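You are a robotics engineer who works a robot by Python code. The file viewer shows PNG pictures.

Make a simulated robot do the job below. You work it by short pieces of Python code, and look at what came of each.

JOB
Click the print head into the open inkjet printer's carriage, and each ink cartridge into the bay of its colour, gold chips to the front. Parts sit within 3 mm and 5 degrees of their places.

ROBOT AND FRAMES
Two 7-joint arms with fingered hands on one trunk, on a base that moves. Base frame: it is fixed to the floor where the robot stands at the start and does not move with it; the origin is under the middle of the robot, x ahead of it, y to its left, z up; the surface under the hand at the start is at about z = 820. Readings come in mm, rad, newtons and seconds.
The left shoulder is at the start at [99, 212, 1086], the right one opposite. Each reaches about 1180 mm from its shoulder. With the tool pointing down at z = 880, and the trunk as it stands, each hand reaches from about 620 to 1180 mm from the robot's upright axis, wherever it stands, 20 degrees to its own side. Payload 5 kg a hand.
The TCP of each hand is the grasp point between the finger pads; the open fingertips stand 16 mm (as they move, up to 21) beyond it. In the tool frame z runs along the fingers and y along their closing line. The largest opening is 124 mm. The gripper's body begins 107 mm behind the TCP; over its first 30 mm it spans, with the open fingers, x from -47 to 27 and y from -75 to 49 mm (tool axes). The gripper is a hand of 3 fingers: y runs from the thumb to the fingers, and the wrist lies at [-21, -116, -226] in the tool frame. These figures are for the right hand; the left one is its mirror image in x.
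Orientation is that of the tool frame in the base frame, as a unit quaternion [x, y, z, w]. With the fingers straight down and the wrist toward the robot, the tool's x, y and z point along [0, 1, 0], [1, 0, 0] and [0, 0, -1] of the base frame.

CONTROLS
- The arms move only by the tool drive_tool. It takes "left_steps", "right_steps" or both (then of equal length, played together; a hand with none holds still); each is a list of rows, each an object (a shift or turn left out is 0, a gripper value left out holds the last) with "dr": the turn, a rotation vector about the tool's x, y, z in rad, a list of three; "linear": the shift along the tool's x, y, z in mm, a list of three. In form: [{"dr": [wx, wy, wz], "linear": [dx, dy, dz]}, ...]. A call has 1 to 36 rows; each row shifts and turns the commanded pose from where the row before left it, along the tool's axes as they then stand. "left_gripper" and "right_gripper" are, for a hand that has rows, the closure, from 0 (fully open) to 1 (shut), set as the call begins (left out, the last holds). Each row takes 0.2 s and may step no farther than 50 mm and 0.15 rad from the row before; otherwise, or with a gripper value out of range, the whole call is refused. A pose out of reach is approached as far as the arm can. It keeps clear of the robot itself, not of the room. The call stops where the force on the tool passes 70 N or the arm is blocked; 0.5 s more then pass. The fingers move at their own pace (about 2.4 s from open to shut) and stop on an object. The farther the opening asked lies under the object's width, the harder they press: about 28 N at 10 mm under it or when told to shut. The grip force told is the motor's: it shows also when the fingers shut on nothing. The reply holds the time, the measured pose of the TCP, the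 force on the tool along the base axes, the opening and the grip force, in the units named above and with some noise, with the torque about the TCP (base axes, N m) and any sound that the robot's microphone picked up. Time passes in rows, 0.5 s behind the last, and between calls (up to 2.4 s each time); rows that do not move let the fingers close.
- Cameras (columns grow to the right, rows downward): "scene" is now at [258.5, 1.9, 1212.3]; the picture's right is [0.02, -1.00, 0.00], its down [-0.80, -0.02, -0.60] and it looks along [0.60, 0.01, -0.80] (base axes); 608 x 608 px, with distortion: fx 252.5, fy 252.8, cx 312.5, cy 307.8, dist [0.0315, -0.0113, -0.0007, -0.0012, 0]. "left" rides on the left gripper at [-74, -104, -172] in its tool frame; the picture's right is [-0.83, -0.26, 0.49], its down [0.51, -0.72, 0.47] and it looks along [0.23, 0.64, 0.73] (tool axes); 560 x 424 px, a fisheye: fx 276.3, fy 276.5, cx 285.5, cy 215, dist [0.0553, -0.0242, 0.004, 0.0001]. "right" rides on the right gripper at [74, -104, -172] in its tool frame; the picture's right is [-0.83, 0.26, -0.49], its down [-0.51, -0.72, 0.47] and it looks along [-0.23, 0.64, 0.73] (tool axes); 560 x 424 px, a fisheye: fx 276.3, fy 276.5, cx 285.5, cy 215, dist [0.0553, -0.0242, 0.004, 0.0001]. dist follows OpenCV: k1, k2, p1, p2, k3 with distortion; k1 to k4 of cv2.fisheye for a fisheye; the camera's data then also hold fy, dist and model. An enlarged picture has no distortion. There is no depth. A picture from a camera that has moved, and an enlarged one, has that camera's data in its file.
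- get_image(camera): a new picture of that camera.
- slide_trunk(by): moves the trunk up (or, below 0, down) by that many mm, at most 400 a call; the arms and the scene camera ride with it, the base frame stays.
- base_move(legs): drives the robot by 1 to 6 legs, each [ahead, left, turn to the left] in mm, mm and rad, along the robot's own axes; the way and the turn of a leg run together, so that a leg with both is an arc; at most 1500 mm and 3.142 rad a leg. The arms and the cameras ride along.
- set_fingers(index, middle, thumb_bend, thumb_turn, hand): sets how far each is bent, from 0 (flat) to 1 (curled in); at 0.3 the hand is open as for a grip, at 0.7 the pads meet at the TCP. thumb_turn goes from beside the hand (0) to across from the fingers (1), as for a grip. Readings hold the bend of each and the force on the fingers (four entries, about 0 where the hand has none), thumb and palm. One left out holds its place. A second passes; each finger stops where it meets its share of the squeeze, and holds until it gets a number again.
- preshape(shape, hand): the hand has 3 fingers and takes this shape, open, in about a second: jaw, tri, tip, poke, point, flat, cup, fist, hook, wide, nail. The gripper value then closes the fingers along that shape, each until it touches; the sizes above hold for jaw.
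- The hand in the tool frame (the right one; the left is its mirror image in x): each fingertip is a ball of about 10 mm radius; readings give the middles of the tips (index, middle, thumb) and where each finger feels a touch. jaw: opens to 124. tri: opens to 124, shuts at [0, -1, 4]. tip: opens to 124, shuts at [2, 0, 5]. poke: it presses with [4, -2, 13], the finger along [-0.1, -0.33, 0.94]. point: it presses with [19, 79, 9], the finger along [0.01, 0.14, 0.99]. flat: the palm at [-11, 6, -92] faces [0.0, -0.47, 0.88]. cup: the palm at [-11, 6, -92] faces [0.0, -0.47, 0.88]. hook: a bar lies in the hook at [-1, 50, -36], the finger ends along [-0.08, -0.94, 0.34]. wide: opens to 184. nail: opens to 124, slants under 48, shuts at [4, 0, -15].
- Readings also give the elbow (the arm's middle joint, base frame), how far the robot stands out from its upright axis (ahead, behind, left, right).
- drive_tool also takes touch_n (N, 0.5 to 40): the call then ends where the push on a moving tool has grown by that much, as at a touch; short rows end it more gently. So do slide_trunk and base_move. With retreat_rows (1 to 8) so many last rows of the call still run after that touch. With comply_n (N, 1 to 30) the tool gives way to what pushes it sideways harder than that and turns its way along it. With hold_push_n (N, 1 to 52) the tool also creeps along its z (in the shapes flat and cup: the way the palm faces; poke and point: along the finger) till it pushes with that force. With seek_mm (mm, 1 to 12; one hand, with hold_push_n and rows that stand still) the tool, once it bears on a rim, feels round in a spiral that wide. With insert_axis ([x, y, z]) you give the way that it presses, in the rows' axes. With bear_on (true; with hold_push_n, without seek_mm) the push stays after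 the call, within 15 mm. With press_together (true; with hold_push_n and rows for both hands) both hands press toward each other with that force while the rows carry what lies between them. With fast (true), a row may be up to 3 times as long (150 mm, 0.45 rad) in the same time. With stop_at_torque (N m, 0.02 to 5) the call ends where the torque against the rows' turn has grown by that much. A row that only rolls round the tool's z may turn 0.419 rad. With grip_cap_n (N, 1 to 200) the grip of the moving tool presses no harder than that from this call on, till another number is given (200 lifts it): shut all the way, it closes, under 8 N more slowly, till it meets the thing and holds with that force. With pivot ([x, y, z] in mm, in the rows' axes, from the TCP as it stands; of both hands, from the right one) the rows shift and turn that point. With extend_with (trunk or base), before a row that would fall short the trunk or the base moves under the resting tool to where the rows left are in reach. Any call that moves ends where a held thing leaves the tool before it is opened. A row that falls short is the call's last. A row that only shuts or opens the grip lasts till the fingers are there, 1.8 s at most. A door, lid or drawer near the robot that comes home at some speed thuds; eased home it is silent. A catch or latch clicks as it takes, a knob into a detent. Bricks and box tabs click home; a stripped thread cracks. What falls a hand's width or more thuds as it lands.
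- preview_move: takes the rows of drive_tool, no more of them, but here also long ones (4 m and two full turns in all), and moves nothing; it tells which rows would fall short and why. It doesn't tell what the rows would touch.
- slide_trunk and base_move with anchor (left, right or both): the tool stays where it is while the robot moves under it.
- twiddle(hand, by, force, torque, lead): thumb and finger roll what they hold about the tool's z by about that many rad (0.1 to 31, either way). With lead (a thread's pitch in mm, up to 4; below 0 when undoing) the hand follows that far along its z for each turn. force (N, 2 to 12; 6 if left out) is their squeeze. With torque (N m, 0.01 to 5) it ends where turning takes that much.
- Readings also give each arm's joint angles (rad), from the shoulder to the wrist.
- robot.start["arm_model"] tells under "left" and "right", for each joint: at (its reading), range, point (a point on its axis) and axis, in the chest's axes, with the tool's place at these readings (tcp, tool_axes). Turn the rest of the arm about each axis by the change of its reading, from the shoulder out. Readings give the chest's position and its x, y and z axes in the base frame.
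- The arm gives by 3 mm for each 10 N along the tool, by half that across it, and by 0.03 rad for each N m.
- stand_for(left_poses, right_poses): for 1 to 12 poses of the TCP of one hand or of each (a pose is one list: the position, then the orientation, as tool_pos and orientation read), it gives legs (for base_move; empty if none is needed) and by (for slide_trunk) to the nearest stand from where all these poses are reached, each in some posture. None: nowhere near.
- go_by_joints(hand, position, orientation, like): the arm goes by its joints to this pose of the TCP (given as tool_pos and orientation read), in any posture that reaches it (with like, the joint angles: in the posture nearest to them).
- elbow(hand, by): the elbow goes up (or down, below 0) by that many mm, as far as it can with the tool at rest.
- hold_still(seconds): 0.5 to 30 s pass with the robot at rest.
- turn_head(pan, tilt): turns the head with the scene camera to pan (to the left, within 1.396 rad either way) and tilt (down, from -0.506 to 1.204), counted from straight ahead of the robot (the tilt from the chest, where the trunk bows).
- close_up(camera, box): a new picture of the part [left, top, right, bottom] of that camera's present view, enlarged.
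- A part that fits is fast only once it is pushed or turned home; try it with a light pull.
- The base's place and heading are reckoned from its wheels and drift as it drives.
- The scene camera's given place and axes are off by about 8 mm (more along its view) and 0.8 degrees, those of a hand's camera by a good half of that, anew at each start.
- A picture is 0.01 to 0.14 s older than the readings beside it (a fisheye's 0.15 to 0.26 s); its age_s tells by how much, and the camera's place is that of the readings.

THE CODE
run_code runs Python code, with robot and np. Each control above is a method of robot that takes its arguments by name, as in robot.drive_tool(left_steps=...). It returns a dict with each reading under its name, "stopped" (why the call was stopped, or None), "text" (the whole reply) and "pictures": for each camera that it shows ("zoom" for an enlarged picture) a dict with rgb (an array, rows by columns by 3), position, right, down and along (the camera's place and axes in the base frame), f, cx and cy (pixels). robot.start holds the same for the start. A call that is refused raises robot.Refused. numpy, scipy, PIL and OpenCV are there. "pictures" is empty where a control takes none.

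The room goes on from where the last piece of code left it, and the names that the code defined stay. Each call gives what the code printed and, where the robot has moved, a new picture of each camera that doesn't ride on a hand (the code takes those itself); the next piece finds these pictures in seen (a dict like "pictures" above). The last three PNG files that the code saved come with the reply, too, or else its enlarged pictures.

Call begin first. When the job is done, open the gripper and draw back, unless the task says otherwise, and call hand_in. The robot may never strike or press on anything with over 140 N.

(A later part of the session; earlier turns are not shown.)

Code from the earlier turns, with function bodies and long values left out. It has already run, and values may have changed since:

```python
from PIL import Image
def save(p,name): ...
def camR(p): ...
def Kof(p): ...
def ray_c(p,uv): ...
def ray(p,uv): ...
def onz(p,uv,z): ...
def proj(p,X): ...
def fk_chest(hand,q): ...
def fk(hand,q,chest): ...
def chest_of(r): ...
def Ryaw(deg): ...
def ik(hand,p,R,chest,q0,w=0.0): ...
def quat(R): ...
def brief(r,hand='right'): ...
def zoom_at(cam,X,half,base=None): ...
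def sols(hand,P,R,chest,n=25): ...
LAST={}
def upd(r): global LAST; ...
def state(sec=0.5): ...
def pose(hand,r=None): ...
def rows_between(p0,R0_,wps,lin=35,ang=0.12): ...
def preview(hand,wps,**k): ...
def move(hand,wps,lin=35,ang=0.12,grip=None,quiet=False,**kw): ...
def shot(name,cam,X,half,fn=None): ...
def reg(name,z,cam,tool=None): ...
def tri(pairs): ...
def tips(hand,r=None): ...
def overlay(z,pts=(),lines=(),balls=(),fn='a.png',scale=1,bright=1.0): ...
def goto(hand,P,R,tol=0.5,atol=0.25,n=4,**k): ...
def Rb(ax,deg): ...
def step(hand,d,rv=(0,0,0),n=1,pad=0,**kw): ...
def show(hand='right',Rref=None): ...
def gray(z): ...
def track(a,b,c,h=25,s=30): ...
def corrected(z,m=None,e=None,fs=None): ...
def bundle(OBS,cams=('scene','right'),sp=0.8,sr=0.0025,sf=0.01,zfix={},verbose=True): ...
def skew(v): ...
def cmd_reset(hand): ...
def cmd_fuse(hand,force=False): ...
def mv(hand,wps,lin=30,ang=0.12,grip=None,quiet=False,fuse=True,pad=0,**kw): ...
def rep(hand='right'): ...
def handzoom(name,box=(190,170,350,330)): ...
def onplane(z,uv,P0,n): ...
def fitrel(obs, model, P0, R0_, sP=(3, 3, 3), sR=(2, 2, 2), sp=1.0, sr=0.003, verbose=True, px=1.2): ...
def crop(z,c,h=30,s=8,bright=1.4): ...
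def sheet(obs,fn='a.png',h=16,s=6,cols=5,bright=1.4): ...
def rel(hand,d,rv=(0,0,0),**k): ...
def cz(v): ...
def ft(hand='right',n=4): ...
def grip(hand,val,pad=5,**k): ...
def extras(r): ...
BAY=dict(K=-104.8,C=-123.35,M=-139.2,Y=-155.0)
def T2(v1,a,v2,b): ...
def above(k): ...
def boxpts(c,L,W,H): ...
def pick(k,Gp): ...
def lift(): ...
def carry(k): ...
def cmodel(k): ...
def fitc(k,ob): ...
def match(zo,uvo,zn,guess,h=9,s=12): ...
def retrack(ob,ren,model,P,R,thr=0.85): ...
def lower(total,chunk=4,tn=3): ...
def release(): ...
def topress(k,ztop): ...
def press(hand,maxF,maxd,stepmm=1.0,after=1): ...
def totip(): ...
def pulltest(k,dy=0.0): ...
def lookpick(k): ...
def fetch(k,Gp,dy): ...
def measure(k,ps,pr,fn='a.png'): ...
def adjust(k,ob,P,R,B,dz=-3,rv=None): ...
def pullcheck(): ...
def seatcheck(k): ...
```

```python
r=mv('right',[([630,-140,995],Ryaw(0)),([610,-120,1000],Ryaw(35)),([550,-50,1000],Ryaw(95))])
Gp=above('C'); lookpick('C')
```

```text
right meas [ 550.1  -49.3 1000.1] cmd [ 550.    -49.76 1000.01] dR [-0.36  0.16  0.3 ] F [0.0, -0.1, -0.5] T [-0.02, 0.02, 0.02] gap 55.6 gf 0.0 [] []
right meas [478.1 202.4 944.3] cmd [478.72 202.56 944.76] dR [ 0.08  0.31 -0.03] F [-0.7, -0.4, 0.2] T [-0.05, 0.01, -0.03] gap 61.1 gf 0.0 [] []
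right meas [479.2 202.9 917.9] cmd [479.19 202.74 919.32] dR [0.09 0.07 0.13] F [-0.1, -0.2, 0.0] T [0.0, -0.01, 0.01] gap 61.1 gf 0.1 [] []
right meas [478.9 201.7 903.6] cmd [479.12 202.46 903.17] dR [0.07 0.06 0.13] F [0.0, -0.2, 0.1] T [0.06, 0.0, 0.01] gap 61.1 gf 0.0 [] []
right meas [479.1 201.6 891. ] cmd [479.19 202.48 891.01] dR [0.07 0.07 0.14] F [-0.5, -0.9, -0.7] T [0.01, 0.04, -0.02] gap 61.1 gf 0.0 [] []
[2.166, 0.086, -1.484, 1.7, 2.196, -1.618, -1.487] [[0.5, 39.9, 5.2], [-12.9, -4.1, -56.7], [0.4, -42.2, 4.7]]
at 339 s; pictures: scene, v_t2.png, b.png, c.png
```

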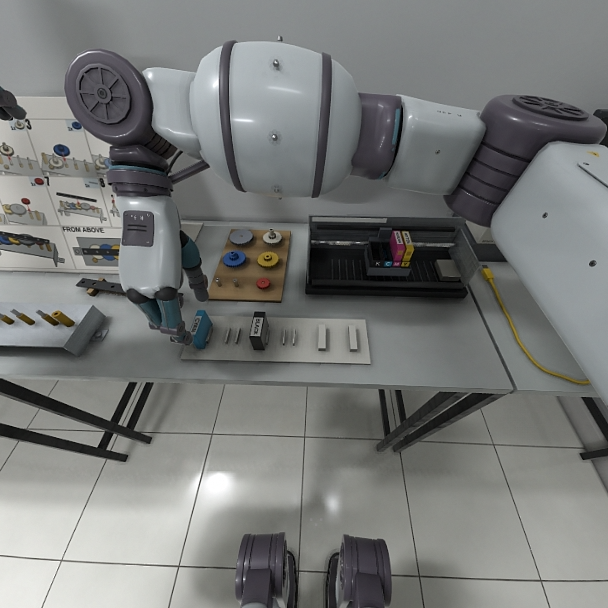

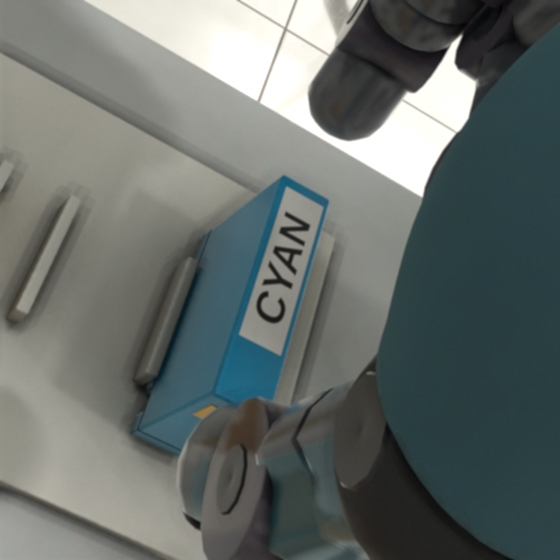

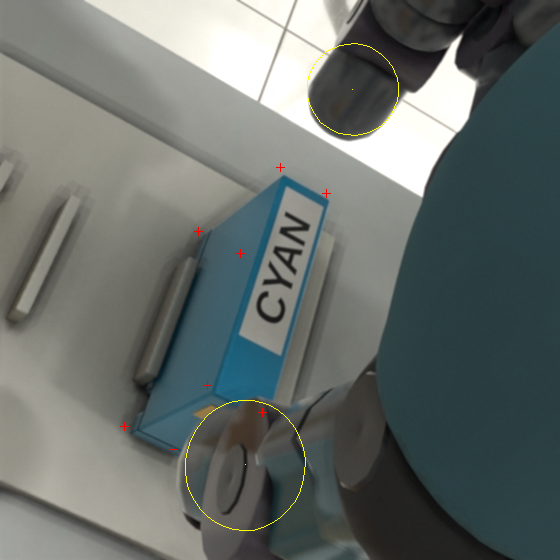

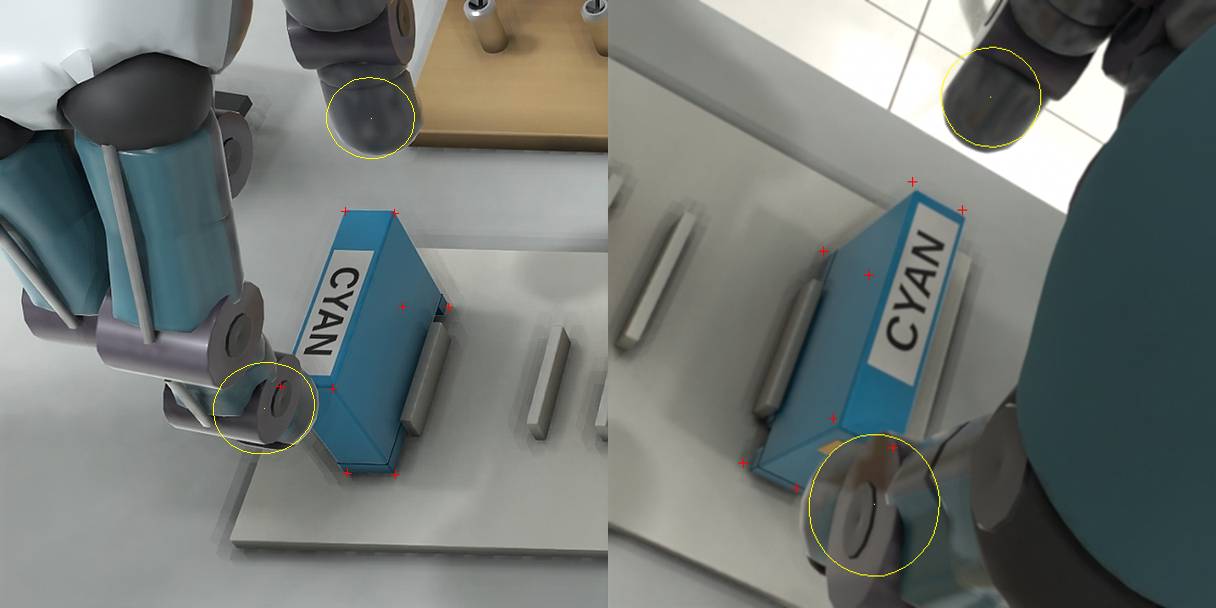

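```python
def fetch(k,Gp,dy):
    if not pick(k,Gp+[0,dy,0]): return
    g0=handzoom('g0',(200,190,330,320))
    lift(); carry(k)
    r=mv('right',[(np.array([635.4,BAY[k]+1.7,945]),Ryaw(0))],lin=4,touch_n=2.5)
    if r['stopped']: return
    r=mv('right',[(np.array([635.4,BAY[k]+1.7,934]),Ryaw(0))],lin=3,touch_n=2.5); state()
    g2=handzoom('g2',(200,190,330,320)); Image.fromarray(np.hstack([g0['rgb'],g2['rgb']])).save('a.png')
    shot('cs'+k,'scene',[635,-128,912],38); shot('cr'+k,'right',[630,BAY[k]+14,908],65)
fetch('C',Gp,2.4)
```

```text
right meas [478.1 204.7 866.6] cmd [479.   205.02 868.52] dR [0.08 0.07 0.13] F [-0.4, 0.3, 0.2] T [-0.02, -0.01, -0.01] gap 61.1 gf 0.1 [] []
right meas [477.1 205.  855.1] cmd [478.83 205.09 855.03] dR [0.07 0.06 0.13] F [0.1, 0.2, -0.4] T [-0.03, 0.0, 0.01] gap 61.1 gf 0.0 [] []
right meas [477.1 205.  855.1] cmd [478.83 205.09 855.03] dR [0.07 0.06 0.13] F [-1.2, 0.1, 1.0] T [-0.07, -0.02, -0.01] gap 48.3 gf 9.9 [] []
    [9.5, 0.0, 0.1, 0.0, 9.3, 0.0] [[0.6, 31.9, 4.9], [-12.0, -1.7, -72.1], [0.0, -34.8, 2.8]] [[-0.6, 25.2, 5.0], None, [0.3, -26.3, 2.3]]
right meas [477.2 205.  855.1] cmd [478.83 205.09 855.03] dR [0.07 0.06 0.13] F [0.3, 0.8, -0.7] T [0.0, 0.03, -0.05] gap 48.3 gf 10.3 [] []
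right meas [479.1 204.  870.4] cmd [478.83 205.09 871.03] dR [0.07 0.06 0.13] F [0.0, 0.4, 0.5] T [0.02, -0.01, -0.01] gap 48.3 gf 10.3 [] []
right meas [478.1 204.5 952.3] cmd [478.63 204.92 951.37] dR [0.05 0.05 0.11] F [0.0, 0.7, 0.3] T [0.01, -0.02, 0.01] gap 48.3 gf 10.1 [] []
right meas [ 635.6 -123.8  995.1] cmd [ 635.35 -123.73  994.98] dR [ 0.07  0.06 -0.14] F [-0.7, 1.0, -0.6] T [-0.01, 0.05, 0.01] gap 48.2 gf 9.5 [] []
right meas [ 635.7 -124.1  976.4] cmd [ 635.37 -123.77  975.41] dR [ 0.02  0.14 -0.14] F [0.6, 0.7, -1.2] T [-0.02, 0.0, -0.02] gap 48.2 gf 10.2 [] []
right meas [ 637.9 -124.   963.4] cmd [ 635.92 -123.7   962.33] dR [ 0.08  0.08 -0.09] F [-0.3, 0.2, -0.5] T [0.03, 0.02, 0.01] gap 48.2 gf 10.1 [] []
[2.524, 0.922, -1.679, 2.309, 1.18, -1.44, 1.426] [[0.6, 31.9, 4.9], [-12.0, -1.7, -72.1], [0.0, -34.8, 2.8]] [[-0.7, 25.4, 4.6], None, [0.1, -27.6, 3.5]]
right meas [ 634.6 -122.2  945. ] cmd [ 635.2  -121.77  944.99] dR [ 0.07  0.07 -0.13] F [-0.1, 0.8, -0.8] T [-0.03, -0.02, 0.0] gap 48.2 gf 10.0 [] []
right meas [ 635.9 -121.8  934.2] cmd [ 635.48 -121.68  934.03] dR [ 0.    0.14 -0.07] F [0.7, -0.6, -1.2] T [-0.02, -0.01, 0.0] gap 48.2 gf 10.1 [] []
at 359 s; pictures: scene, a.png, v_csC.png, v_crC.png
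```

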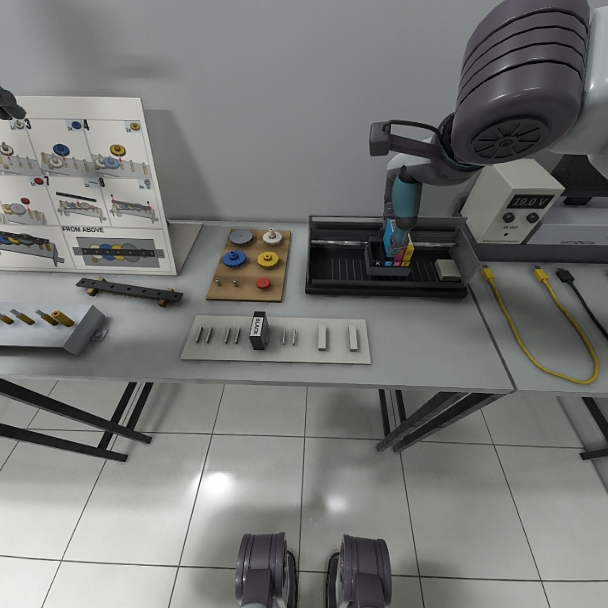

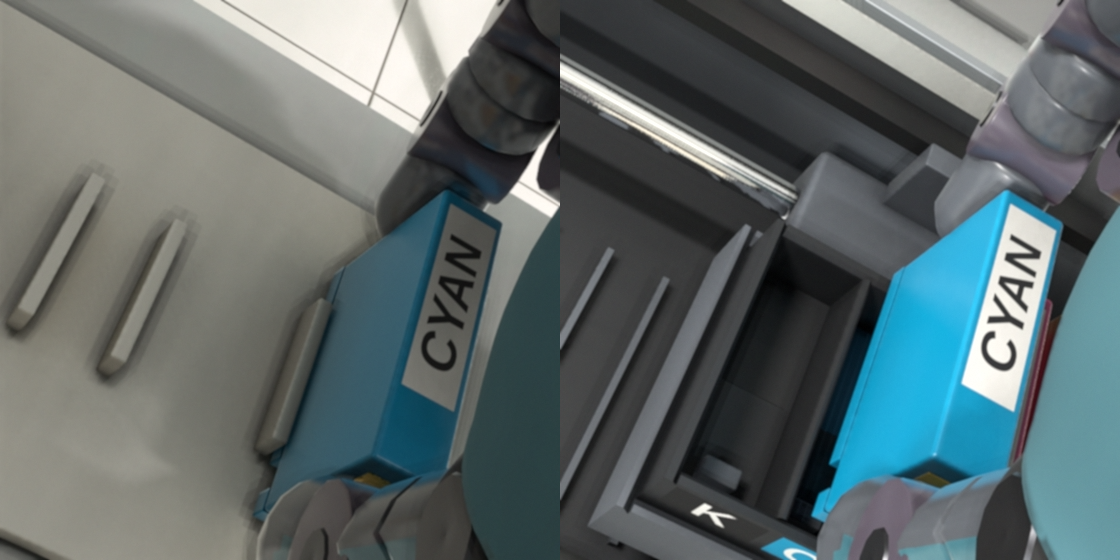

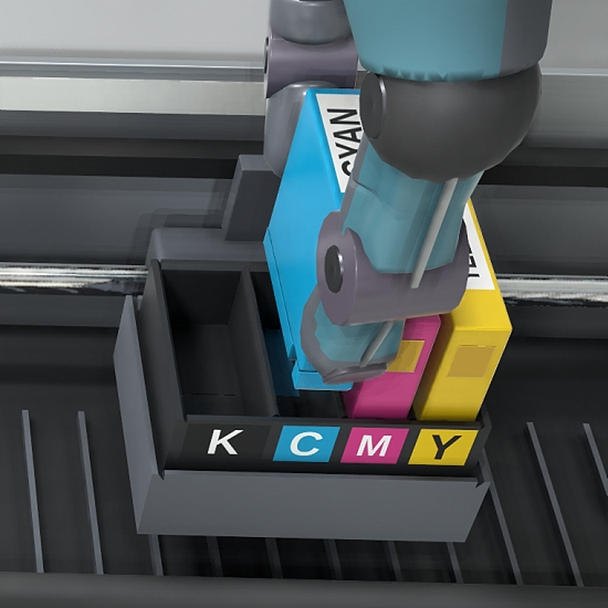

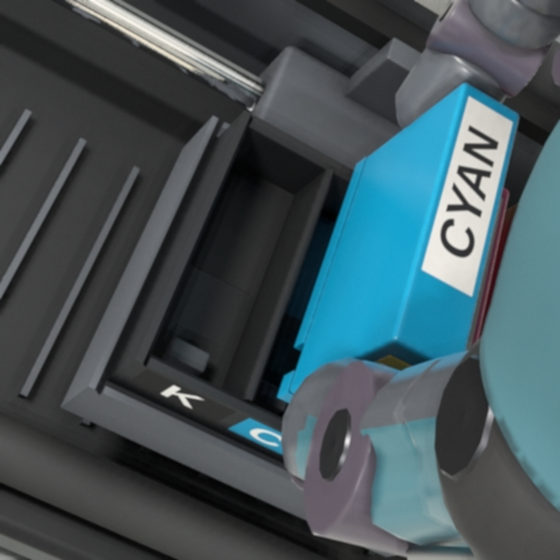

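```python
obC,(P,R,B)=measure('C',dict(t_fl=(308,88),l_fl=(316,93),l_nl=(339,192),b_nl=(293,389),b_nr=(350,390),b_fl=(263,241)),
   dict(C_fl=(214,116),S_fl=(247,110),Cb_nl=(63,404),C_nl=(82,389),LC_bl=(228,429),LC_tl=(249,417),D1=(330,170),
        t_fl=(466,83),t_fr=(519,113),l_fl=(469,96),l_fr=(513,121),l_nl=(421,268),l_nr=(471,296),t_nl=(394,339),b_nl=(277,399),b_fl=(357,162)))
```

```text
csC {'C_fl': (-1.0, 0.1), 'Cb_nl': (-0.2, -0.2), 'Cb_nr': (-0.8, -0.9), 'T_fl': (0.7, -0.6), 'S_fl': (-0.7, 0.5), 'D1': (0.6, -0.4), 'LC_tl': (0.2, 0.0), 'LC_tr': (-0.5, 0.1), 'LC_br': (-0.5, -0.3), 'LC_bl': (-0.5, 0.6), 'LM_br': (0.2, 1.4), 'LY_bl': (0.7, 1.6), 'LY_tr': (1.3, -0.2), 'LY_br': (0.4, 0.1), 't_fl': (-0.3, -1.4), 'l_fl': (-0.9, -0.0), 'l_nl': (1.4, 1.3), 'b_nl': (0.9, -1.8), 'b_nr': (-1.2, -1.5), 'b_fl': (0.5, 2.4)}
crC {'C_fl': (-0.9, -0.8), 'LC_bl': (0.4, 0.5), 'S_fl': (-1.2, 0.5), 'Cb_nl': (-3.0, 2.3), 'C_nl': (5.8, -2.1), 'LC_tl': (0.3, -0.0), 'D1': (2.0, -0.9), 't_fl': (-0.3, -1.5), 't_fr': (1.4, 0.9), 'l_fl': (-0.3, -0.7), 'l_fr': (-0.3, 0.3), 'l_nl': (-0.3, 1.7), 'l_nr': (-0.0, 0.7), 't_nl': (-0.4, -0.3), 'b_nl': (0.6, -4.4), 'b_fl': (-1.0, 3.5)}
P [ 634.31 -123.84  947.25] rot [ 0.17 -0.35 -0.01] sd [0.37 0.24 0.42 0.25 0.31 0.22]
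bottom centre [ 634.57 -123.71  903.96] to go [ 0.43  0.36 -7.76] TCP cmd [ 635.48 -121.68  934.03]
at 359 s; pictures: a.png
```

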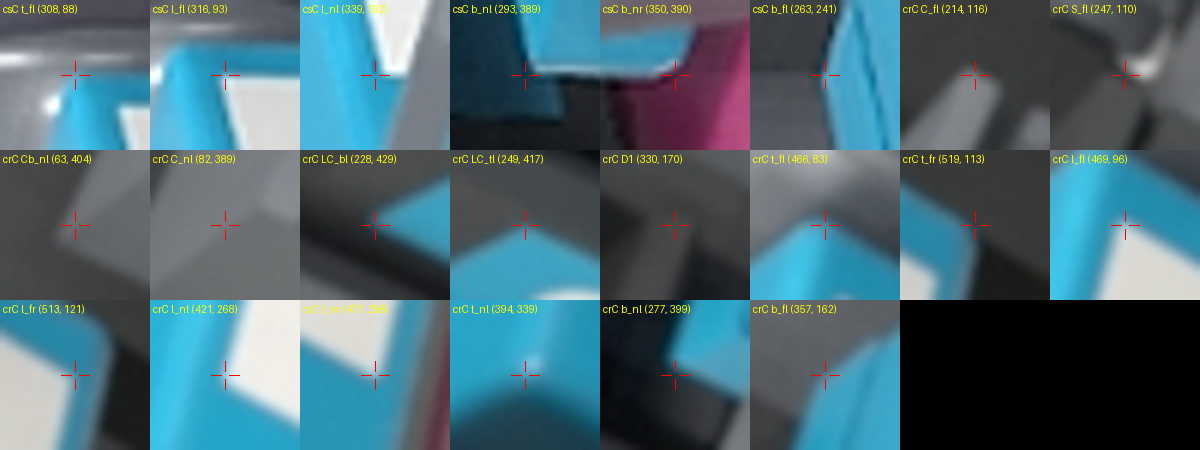

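```python
P,R,B=adjust('C',obC,P,R,B,dz=-4.5,rv=(0,0,0))
e=np.array([635.6-B[0],BAY['C']-B[1],-1.5])
if np.abs(e[:2]).max()<1.2:
    r=rel('right',e*[0.7,0.7,1],lin=2,touch_n=3)
    lower(14)
shot('cs3','scene',[635,-128,912],38); shot('cr3','right',[630,-115,905],65)
print(LAST['right_touch'])
```

```text
right meas [ 635.5 -121.6  929.2] cmd [ 636.66 -121.32  929.53] dR [ 0.08  0.06 -0.07] F [0.2, -0.3, -0.7] T [-0.02, -0.02, -0.01] gap 48.2 gf 9.5 [] []
P [ 635.26 -123.95  942.26] rot [ 0.16 -0.63  0.03] sd [0.38 0.24 0.43 0.26 0.34 0.23]
{'cs2': 20, 'cr2': 16} bottom [ 635.74 -123.83  898.96] to go [ 0.01  0.48 -2.76]
right meas [ 636.4 -122.1  928.7] cmd [ 636.57 -120.98  928.03] dR [ 0.08  0.06 -0.07] F [-0.5, -0.5, -1.2] T [-0.02, 0.02, 0.01] gap 48.2 gf 10.1 [] []
4 meas [ 636.6 -120.1  925.3] cmd [ 636.57 -120.98  924.03] F [-0.17, -0.08, -0.49] T [0.0, 0.02, 0.0] [9.4, 0.1, 0.0, 0.1, 9.3, 0.0] []
8 meas [ 636.4 -120.7  922.3] cmd [ 636.57 -120.98  920.03] F [-0.18, -0.28, 1.59] T [-0.01, -0.03, 0.01] [9.3, 0.0, 0.0, 0.1, 9.3, 0.1] []
12 meas [ 635.5 -121.   916.4] cmd [ 636.57 -120.98  916.03] F [0.11, 0.4, 2.05] T [-0.02, 0.0, 0.02] [9.5, 0.1, 0.1, 0.0, 9.4, 0.1] []
14 meas [ 635.  -121.7  914.8] cmd [ 636.57 -120.98  914.03] F [0.17, 0.32, 2.62] T [-0.01, 0.0, -0.01] [9.6, 0.0, 0.0, 0.0, 9.3, 0.2] []
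[[0.1, 25.3, 5.2], None, [-0.1, -27.3, 4.1]]
at 367 s; pictures: scene, v_cr2.png, v_cs3.png, v_cr3.png
```

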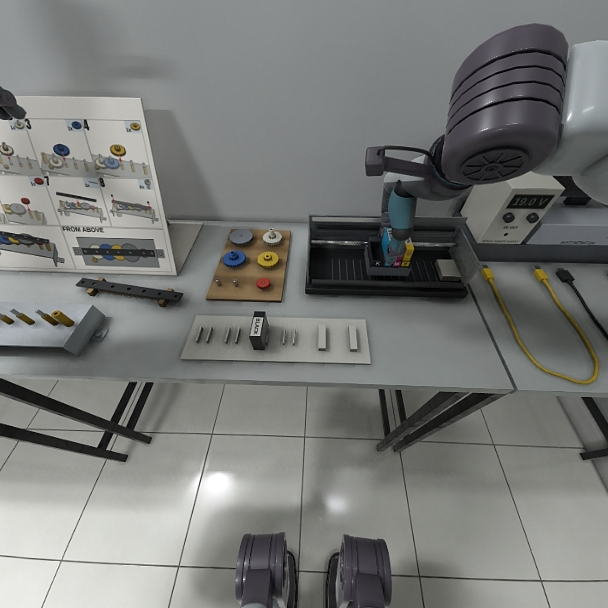

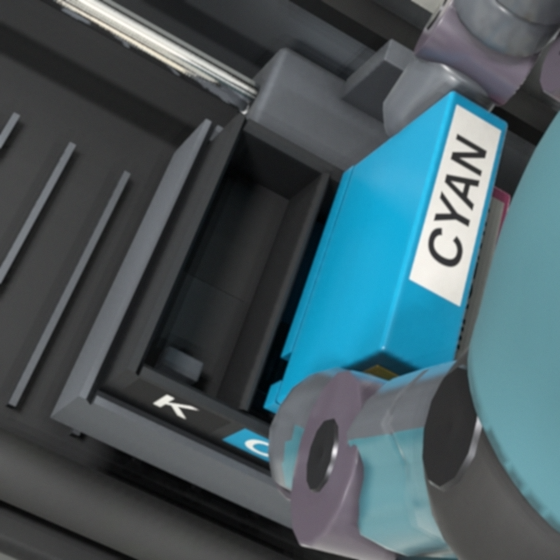

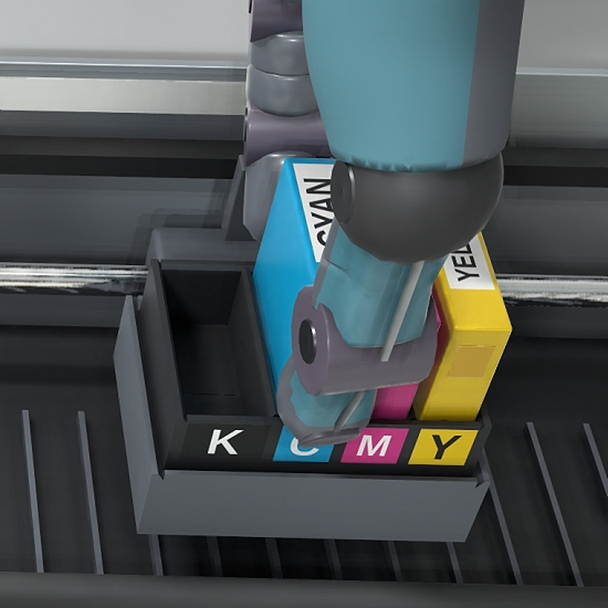

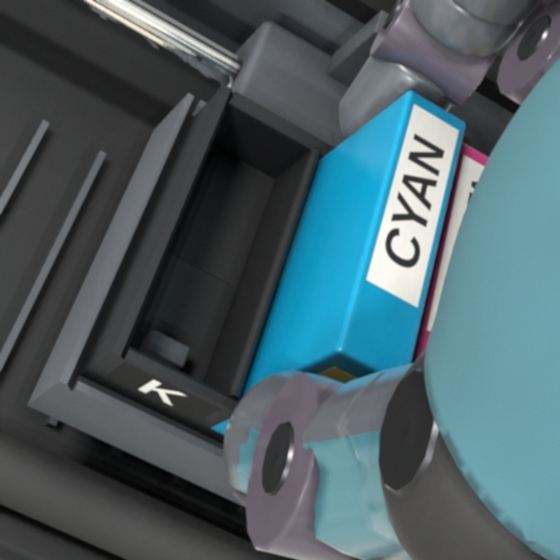

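```python
c=press('right',10.5,13,after=0)
if c:
    pullcheck(); release(); seatcheck('C')
else:
    shot('cs3','scene',[635,-128,912],38); shot('cr3','right',[630,-115,905],65)
```

```text
1.0 [ 636.3 -121.6  915.5] F [0.64 0.21 3.73] T [0.0, -0.01, -0.01] [[0.2, 24.7, 4.9], None, [0.3, -26.8, 3.4]] []
2.0 [ 636.3 -121.5  915.2] F [0.14 0.03 4.36] T [0.01, 0.02, 0.0] [[0.0, 25.3, 5.1], None, [-0.3, -26.5, 2.5]] []
3.0 [ 635.4 -122.1  913.7] F [-0.01 -0.21  5.77] T [0.01, 0.0, -0.03] [[-0.1, 24.8, 4.7], None, [-0.5, -26.4, 3.3]] []
4.0 [ 635.3 -122.   913.4] F [ 0.05 -0.16  6.14] T [-0.02, -0.01, 0.0] [[0.0, 25.0, 4.6], None, [-0.1, -27.0, 3.2]] []
5.0 [ 636.2 -122.4  913.5] F [ 0.26 -0.16  7.67] T [0.03, 0.03, -0.03] [[-0.8, 24.3, 5.3], None, [-1.0, -26.4, 2.7]] []
6.0 [ 636.2 -122.3  913.2] F [ 0.15 -0.44  8.53] T [-0.02, 0.07, 0.0] [[0.0, 24.8, 5.6], None, [0.6, -28.1, 3.1]] []
7.0 [ 636.1 -122.8  913. ] F [0.24 0.36 8.41] T [0.04, 0.0, -0.04] [[0.1, 26.2, 5.4], None, [0.0, -26.8, 3.4]] []
8.0 [ 635.6 -121.3  909. ] F [0.98 0.35 7.18] T [0.0, 0.01, 0.01] [[0.1, 24.7, 4.7], None, [-0.2, -27.3, 2.9]] ['heard: snap']
0 [ 635.6 -121.2  909.1] [ 0.32 -0.16  5.57] []
1 [ 635.6 -121.2  909.2] [ 0.07 -0.15  3.13] []
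2 [ 635.7 -121.7  909.5] [0.17 1.46 1.5 ] []
3 [ 635.8 -122.4  909.7] [0.25 0.64 0.04] []
4 [ 635.9 -122.4  909.9] [ 0.06  0.41 -1.91] []
5 [ 636.9 -120.7  910.5] [ 0.03  0.5  -2.28] []
6 [ 637.1 -120.7  910.8] [-0.68  0.66 -4.35] []
right meas [ 636.7 -120.6  910.2] cmd [ 636.57 -120.98  909.23] dR [ 0.    0.14 -0.15] F [1.9, -0.2, 1.0] T [0.0, 0.06, -0.01] gap 47.5 gf 9.6 [] []
right meas [ 634.9 -122.3  908.8] cmd [ 636.57 -120.98  909.23] dR [ 0.08  0.06 -0.07] F [0.0, 0.6, 0.1] T [-0.02, 0.02, -0.02] gap 56.0 gf 0.0 [] []
    [0.1, 0.0, 0.1, 0.0, 0.0, 0.1] [[0.0, 36.9, 4.6], [-13.1, -4.6, -57.2], [0.2, -39.2, 4.1]] None
[]
right meas [ 637.4 -121.6  940.3] cmd [ 636.57 -120.98  939.23] dR [ 0.08  0.06 -0.07] F [0.2, 0.0, 0.4] T [0.0, 0.01, 0.02] gap 56.0 gf 0.1 [] []
right meas [ 636.8 -121.1  969. ] cmd [ 636.64 -121.03  969.15] dR [ 0.06  0.05 -0.12] F [-0.2, 0.2, 0.1] T [0.01, -0.01, -0.03] gap 56.0 gf 0.0 [] []
at 385 s; pictures: scene, v_cs5.png, v_cr5.png
```

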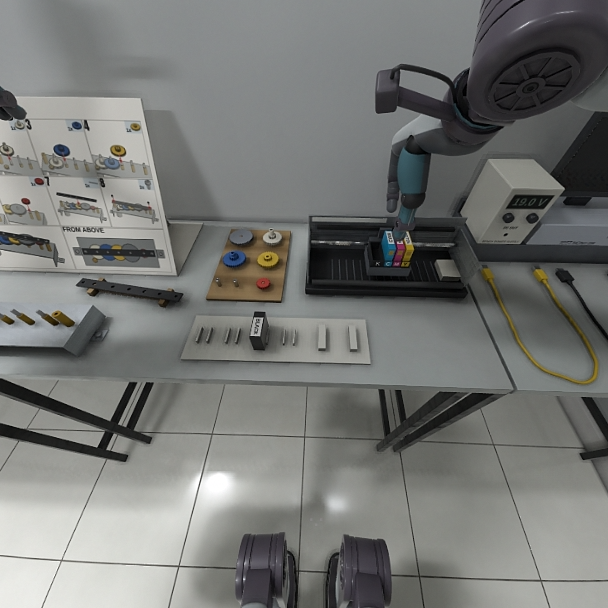

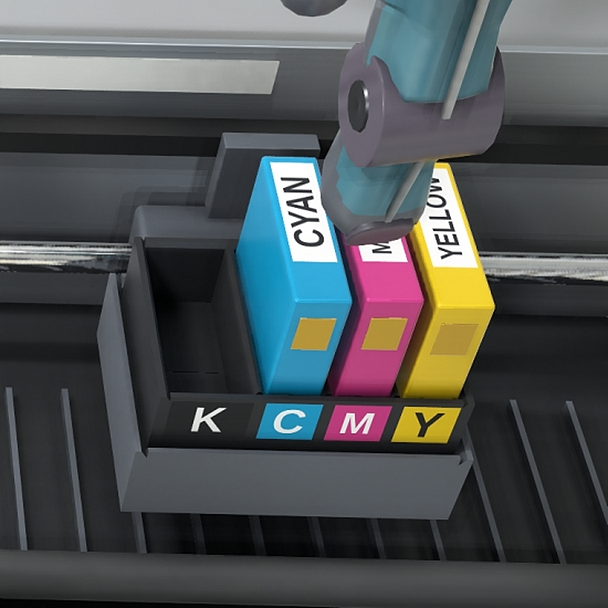

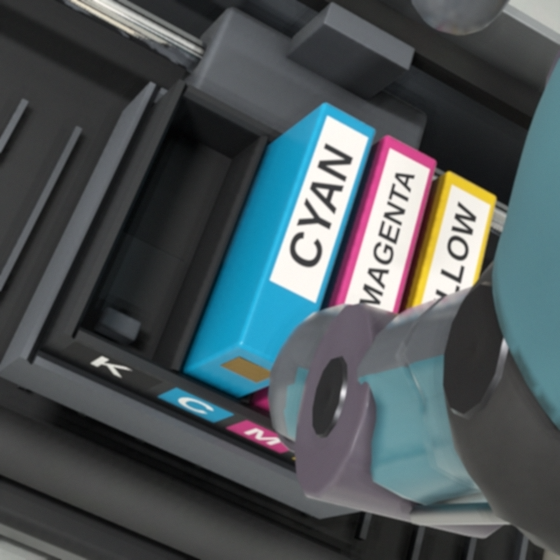

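```python
BAY['K']=-104.65
r=mv('right',[([630,-122,995],Ryaw(0)),([610,-110,1000],Ryaw(35)),([550,-50,1000],Ryaw(95))])
Gp=above('K'); lookpick('K')
```

```text
right meas [548.7 -50.4 999.5] cmd [549.54 -50.08 999.76] dR [-0.26 -0.09 -0.15] F [-0.4, 0.8, 0.2] T [-0.01, 0.02, 0.05] gap 56.0 gf 0.0 [] []
right meas [480.6 105.7 945.9] cmd [479.81 104.54 945.46] dR [0.11 0.12 0.04] F [-0.9, 0.8, -0.3] T [-0.01, 0.01, -0.04] gap 60.1 gf 0.1 [] []
right meas [478.  103.9 918.5] cmd [478.9  103.83 919.57] dR [ 0.08  0.07 -0.14] F [-0.5, 1.2, 0.2] T [-0.01, 0.0, 0.02] gap 60.1 gf 0.1 [] []
right meas [478.5 101.5 901.7] cmd [479.07 103.25 902.69] dR [ 0.09  0.07 -0.15] F [0.0, 0.3, 0.4] T [-0.04, -0.02, 0.01] gap 60.1 gf 0.0 [] []
right meas [478.  103.1 891.2] cmd [478.99 103.66 891.05] dR [ 0.07  0.06 -0.14] F [-0.5, 0.2, 1.2] T [0.0, -0.02, -0.02] gap 60.1 gf 0.1 [] []
[2.152, 0.295, -1.459, 1.885, 2.206, -1.644, -1.494] [[0.6, 40.4, 4.6], [-13.1, -4.6, -57.2], [-0.5, -41.6, 3.4]]
at 395 s; pictures: scene, v_t2.png, b.png, c.png
```

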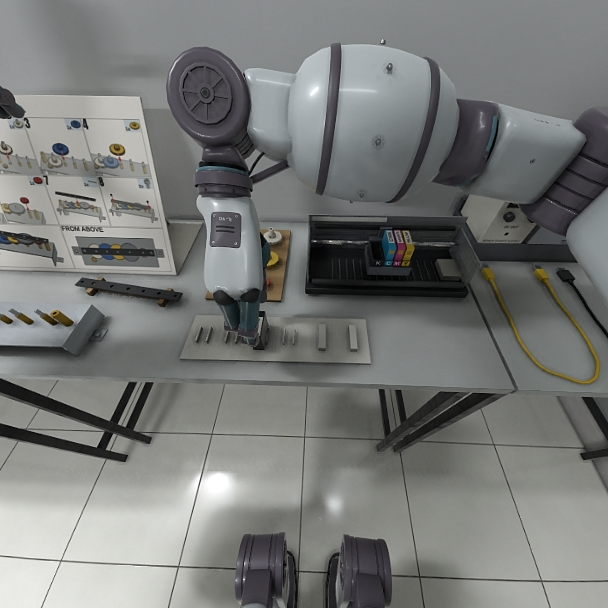

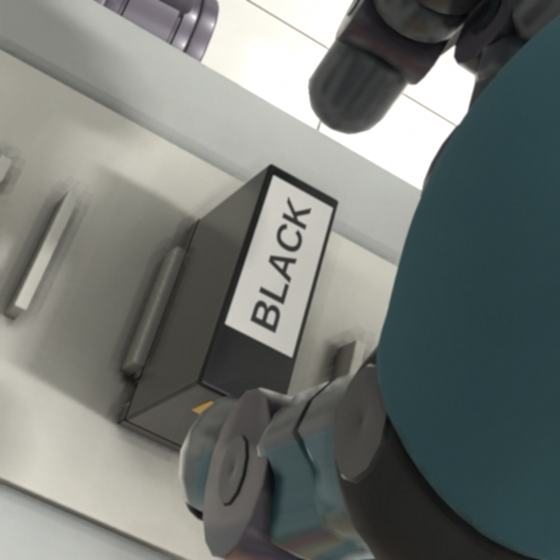

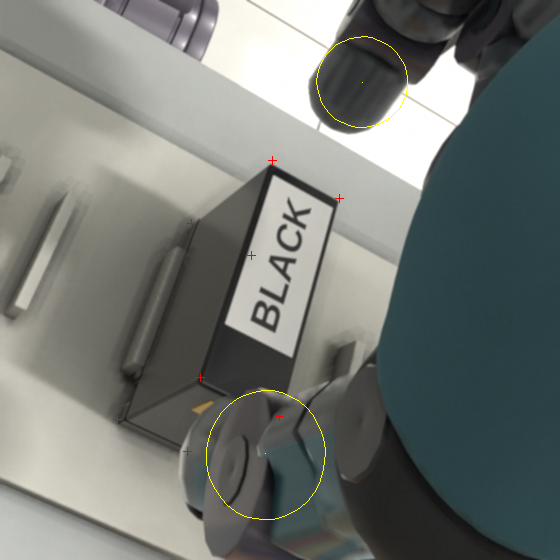

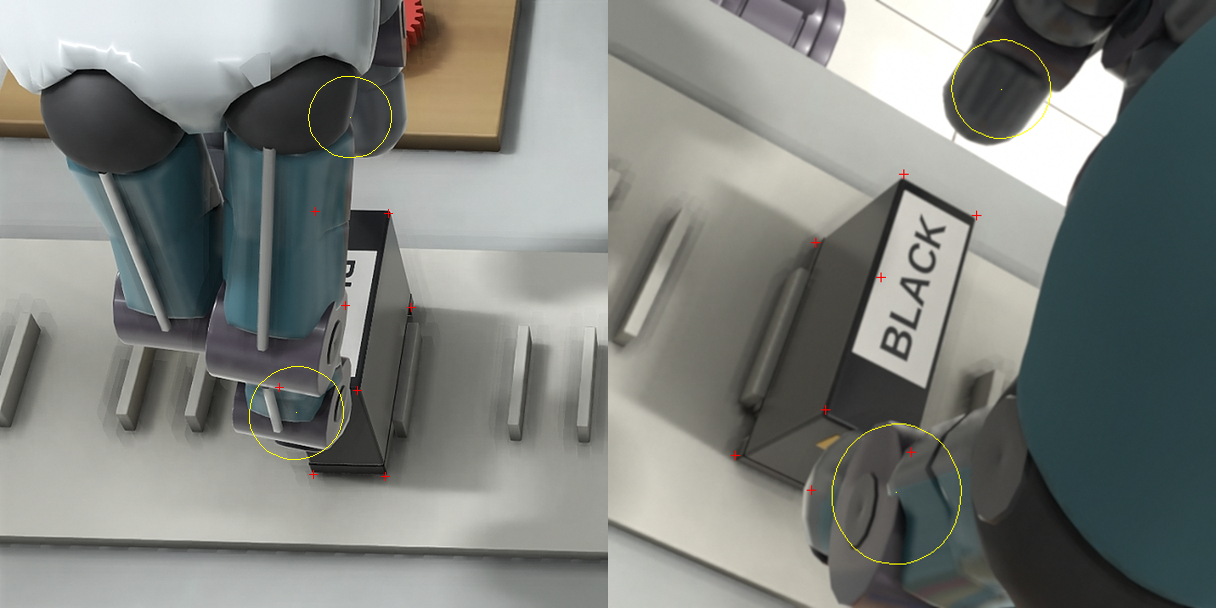

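```python
fetch('K',Gp+[0.3,0,0],1.8)
```

```text
right meas [479.9 104.4 868.9] cmd [479.62 105.37 868.98] dR [ 0.08  0.07 -0.14] F [-0.3, -0.5, 0.2] T [-0.02, -0.01, -0.03] gap 60.1 gf 0.1 [] []
right meas [478.  104.8 854.8] cmd [479.26 105.46 854.97] dR [ 0.07  0.06 -0.14] F [0.0, 0.3, -0.2] T [0.01, 0.01, -0.01] gap 60.1 gf 0.1 [] []
right meas [478.1 104.8 854.9] cmd [479.26 105.46 854.97] dR [ 0.07  0.06 -0.14] F [-0.1, -0.1, 0.0] T [-0.01, -0.01, -0.01] gap 48.1 gf 9.7 [] []
    [9.0, 0.0, 0.1, 0.0, 9.2, 0.0] [[0.7, 32.5, 4.8], [-11.9, -2.3, -71.1], [0.6, -34.3, 3.2]] [[1.0, 25.9, 4.8], None, [0.6, -26.1, 3.2]]
right meas [478.1 104.8 854.9] cmd [479.26 105.46 854.97] dR [ 0.07  0.06 -0.14] F [0.3, 0.6, 0.5] T [0.03, -0.01, 0.0] gap 48.1 gf 10.0 [] []
right meas [481.4 104.2 870.4] cmd [479.26 105.46 870.97] dR [ 0.07  0.06 -0.14] F [0.7, -0.5, -0.7] T [0.01, 0.02, -0.02] gap 48.1 gf 10.1 [] []
right meas [481.3 104.6 951.1] cmd [479.81 105.25 951.  ] dR [-0.21 -0.09 -0.12] F [0.6, -0.2, -0.2] T [0.03, 0.01, 0.0] gap 48.1 gf 10.2 [] []
right meas [ 635.2 -105.6  995.7] cmd [ 635.16 -105.19  995.36] dR [ 0.13 -0.51  0.01] F [-0.8, 0.1, -0.6] T [0.07, -0.02, -0.02] gap 44.5 gf 10.0 [] []
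right meas [ 634.8 -105.6  976.7] cmd [ 635.14 -105.12  975.56] dR [-0.12 -0.26  0.01] F [1.2, -0.2, -0.4] T [-0.01, 0.01, -0.02] gap 44.5 gf 10.1 [] []
right meas [ 634.3 -105.   962.1] cmd [ 635.07 -104.97  962.05] dR [-0.2   0.07  0.01] F [-0.4, 0.6, -0.8] T [-0.04, 0.01, 0.01] gap 44.5 gf 9.6 [] []
[2.52, 0.876, -1.681, 2.302, 1.178, -1.45, 1.459] [[0.2, 31.5, 5.2], [-12.0, -1.9, -71.9], [0.0, -35.3, 4.0]] [[0.3, 25.7, 4.9], None, [0.2, -26.3, 4.3]]
right meas [ 634.9 -103.2  944.4] cmd [ 635.29 -103.01  944.88] dR [-0.14  0.13  0.  ] F [-0.4, -1.4, -1.1] T [-0.03, 0.02, -0.02] gap 44.5 gf 10.2 [] []
right meas [ 636.  -102.2  933.8] cmd [ 635.51 -102.82  933.97] dR [-0.21  0.07 -0.  ] F [0.4, -0.3, 0.0] T [-0.04, -0.03, 0.01] gap 44.5 gf 10.0 [] []
at 416 s; pictures: scene, a.png, v_csK.png, v_crK.png
```

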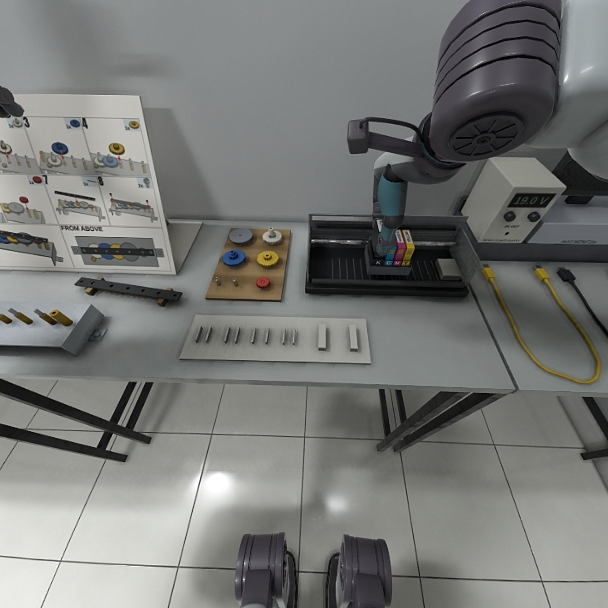

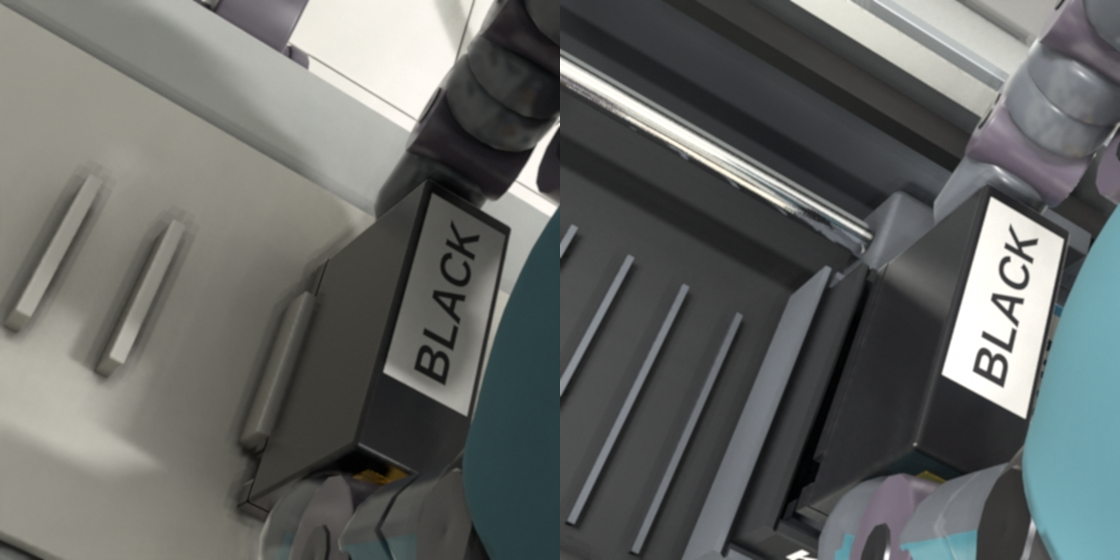

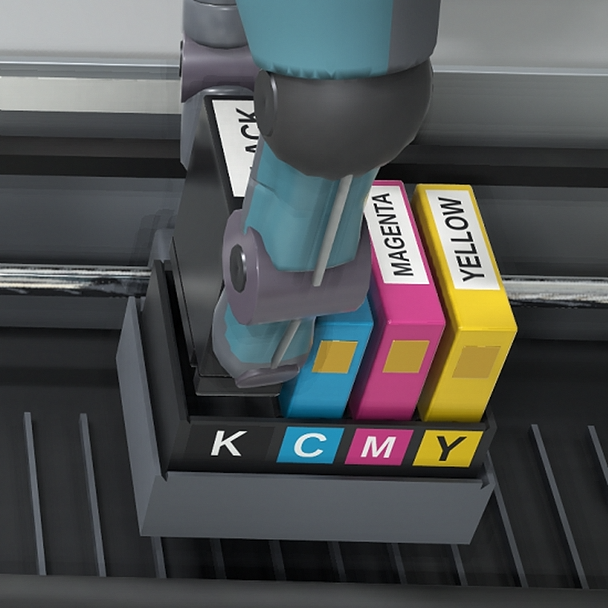

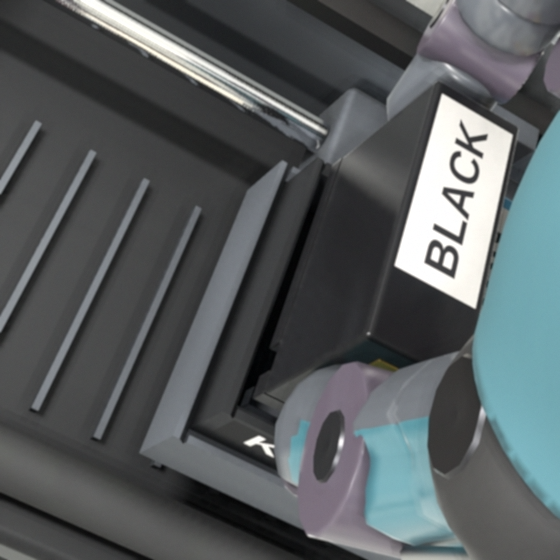

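```python
obK,(P,R,B)=measure('K',dict(t_fl=(204,93),l_fl=(212,99),l_nl=(233,197),b_nl=(195,395),b_nr=(278,397),b_fl=(172,247)),
   dict(C_fl=(283,160),S_fl=(317,156),Cb_nl=(139,449),C_nl=(170,435),
        t_fl=(438,82),t_fr=(519,128),l_fl=(441,94),l_fr=(513,135),l_nl=(394,265),l_nr=(475,309),t_nl=(368,334),b_nl=(252,397),b_fl=(332,164)))
```

```text
csK {'C_fl': (-0.8, -0.1), 'Cb_nl': (-0.1, -0.2), 'Cb_nr': (-0.5, -1.0), 'S_fl': (-0.4, 0.2), 'LC_tl': (0.2, 0.1), 'LC_tr': (-0.5, -0.1), 'LC_br': (-0.5, -0.4), 'LC_bl': (-0.6, 0.5), 'LM_br': (0.5, 1.1), 'LY_bl': (0.8, 1.5), 'LY_tr': (1.4, -0.4), 'LY_br': (0.5, -0.0), 't_fl': (1.6, -0.1), 'l_fl': (-0.1, 0.1), 'l_nl': (0.4, 0.5), 'b_nl': (1.2, -1.9), 'b_nr': (-1.5, -2.7), 'b_fl': (-1.8, 4.4)}
crK {'C_fl': (-1.9, -0.8), 'S_fl': (0.5, 0.7), 'Cb_nl': (-0.5, 0.8), 'C_nl': (2.9, -1.3), 't_fl': (1.5, -1.4), 't_fr': (-0.0, -0.8), 'l_fl': (0.5, -0.3), 'l_fr': (-0.6, 0.1), 'l_nl': (-0.8, 1.0), 'l_nr': (-0.6, 0.2), 't_nl': (-0.9, 0.9), 'b_nl': (1.2, -1.4), 'b_fl': (-0.2, 3.6)}
P [ 634.71 -103.74  945.07] rot [-0.21  0.45  0.3 ] sd [0.36 0.22 0.39 0.25 0.28 0.23]
bottom centre [ 634.37 -103.91  901.77] to go [ 0.63 -0.74 -5.57] TCP cmd [ 635.51 -102.82  933.97]
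at 416 s; pictures: a.png
```

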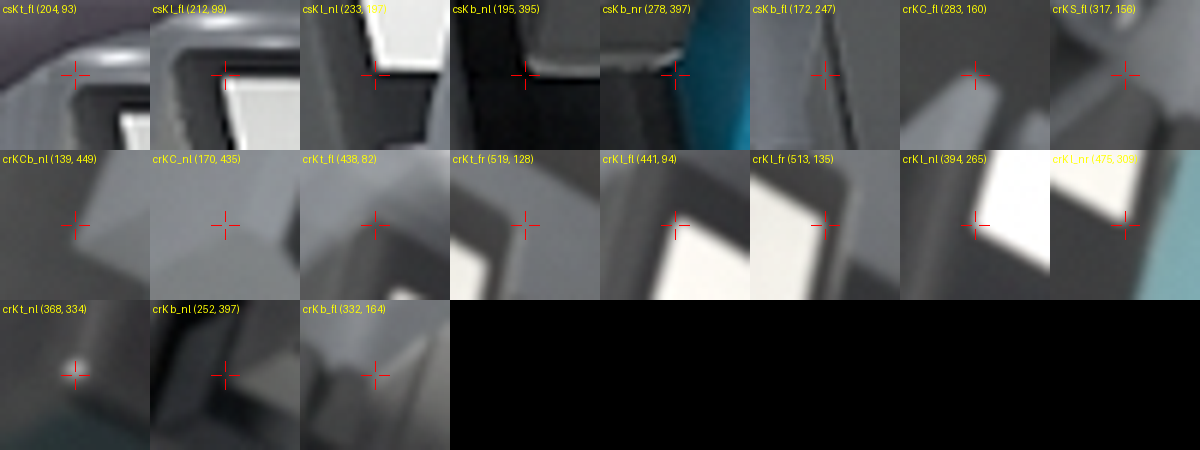

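```python
P,R,B=adjust('K',obK,P,R,B,dz=-2.5,rv=(0,-0.6,-0.2))
e=np.array([635.5-B[0],BAY['K']-B[1],-1.5])
if np.abs(e[:2]).max()<1.2:
    r=rel('right',e*[0.7,0.7,1],lin=2,touch_n=3)
    lower(14)
shot('cs3','scene',[635,-128,912],38); shot('cr3','right',[630,-100,905],65)
print(LAST['right_touch'])
```

```text
right meas [ 637.8 -104.1  930.7] cmd [ 636.58 -103.57  931.47] dR [-0.05  0.35  0.12] F [-0.1, 1.0, -0.1] T [-0.01, 0.01, 0.0] gap 44.5 gf 10.1 [] []
P [ 635.15 -104.93  942.19] rot [0.08 0.05 0.45] sd [0.36 0.21 0.39 0.28 0.29 0.24]
{'cs2': 17, 'cr2': 13} bottom [ 635.11 -104.87  898.89] to go [ 0.64  0.22 -2.69]
right meas [ 637.6 -103.2  929.1] cmd [ 636.85 -103.41  929.97] dR [-0.05  0.35  0.12] F [0.7, -0.2, 0.3] T [0.0, 0.02, 0.03] gap 44.5 gf 9.7 [] []
4 meas [ 637.  -102.6  926.3] cmd [ 636.85 -103.41  925.97] F [-0.8, -0.13, 0.08] T [0.0, -0.01, -0.01] [8.7, 0.0, 0.0, 0.0, 9.6, 0.1] []
8 meas [ 635.6 -103.3  921.9] cmd [ 636.85 -103.41  921.97] F [-0.32, 0.11, 1.73] T [-0.04, 0.02, 0.01] [9.4, 0.0, 0.0, 0.1, 9.7, 0.0] []
12 meas [ 636.4 -103.3  919.5] cmd [ 636.85 -103.41  917.97] F [0.18, 0.19, 1.79] T [0.02, 0.0, 0.03] [9.8, 0.0, 0.0, 0.0, 9.5, 0.1] []
14 meas [ 636.2 -102.4  918.6] cmd [ 636.85 -103.41  915.97] F [0.35, 0.69, 2.52] T [0.01, -0.01, 0.04] [10.0, 0.0, 0.0, 0.0, 9.5, 0.0] []
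[[0.5, 25.8, 4.8], None, [0.4, -26.5, 4.4]]
at 423 s; pictures: scene, v_cr2.png, v_cs3.png, v_cr3.png
```

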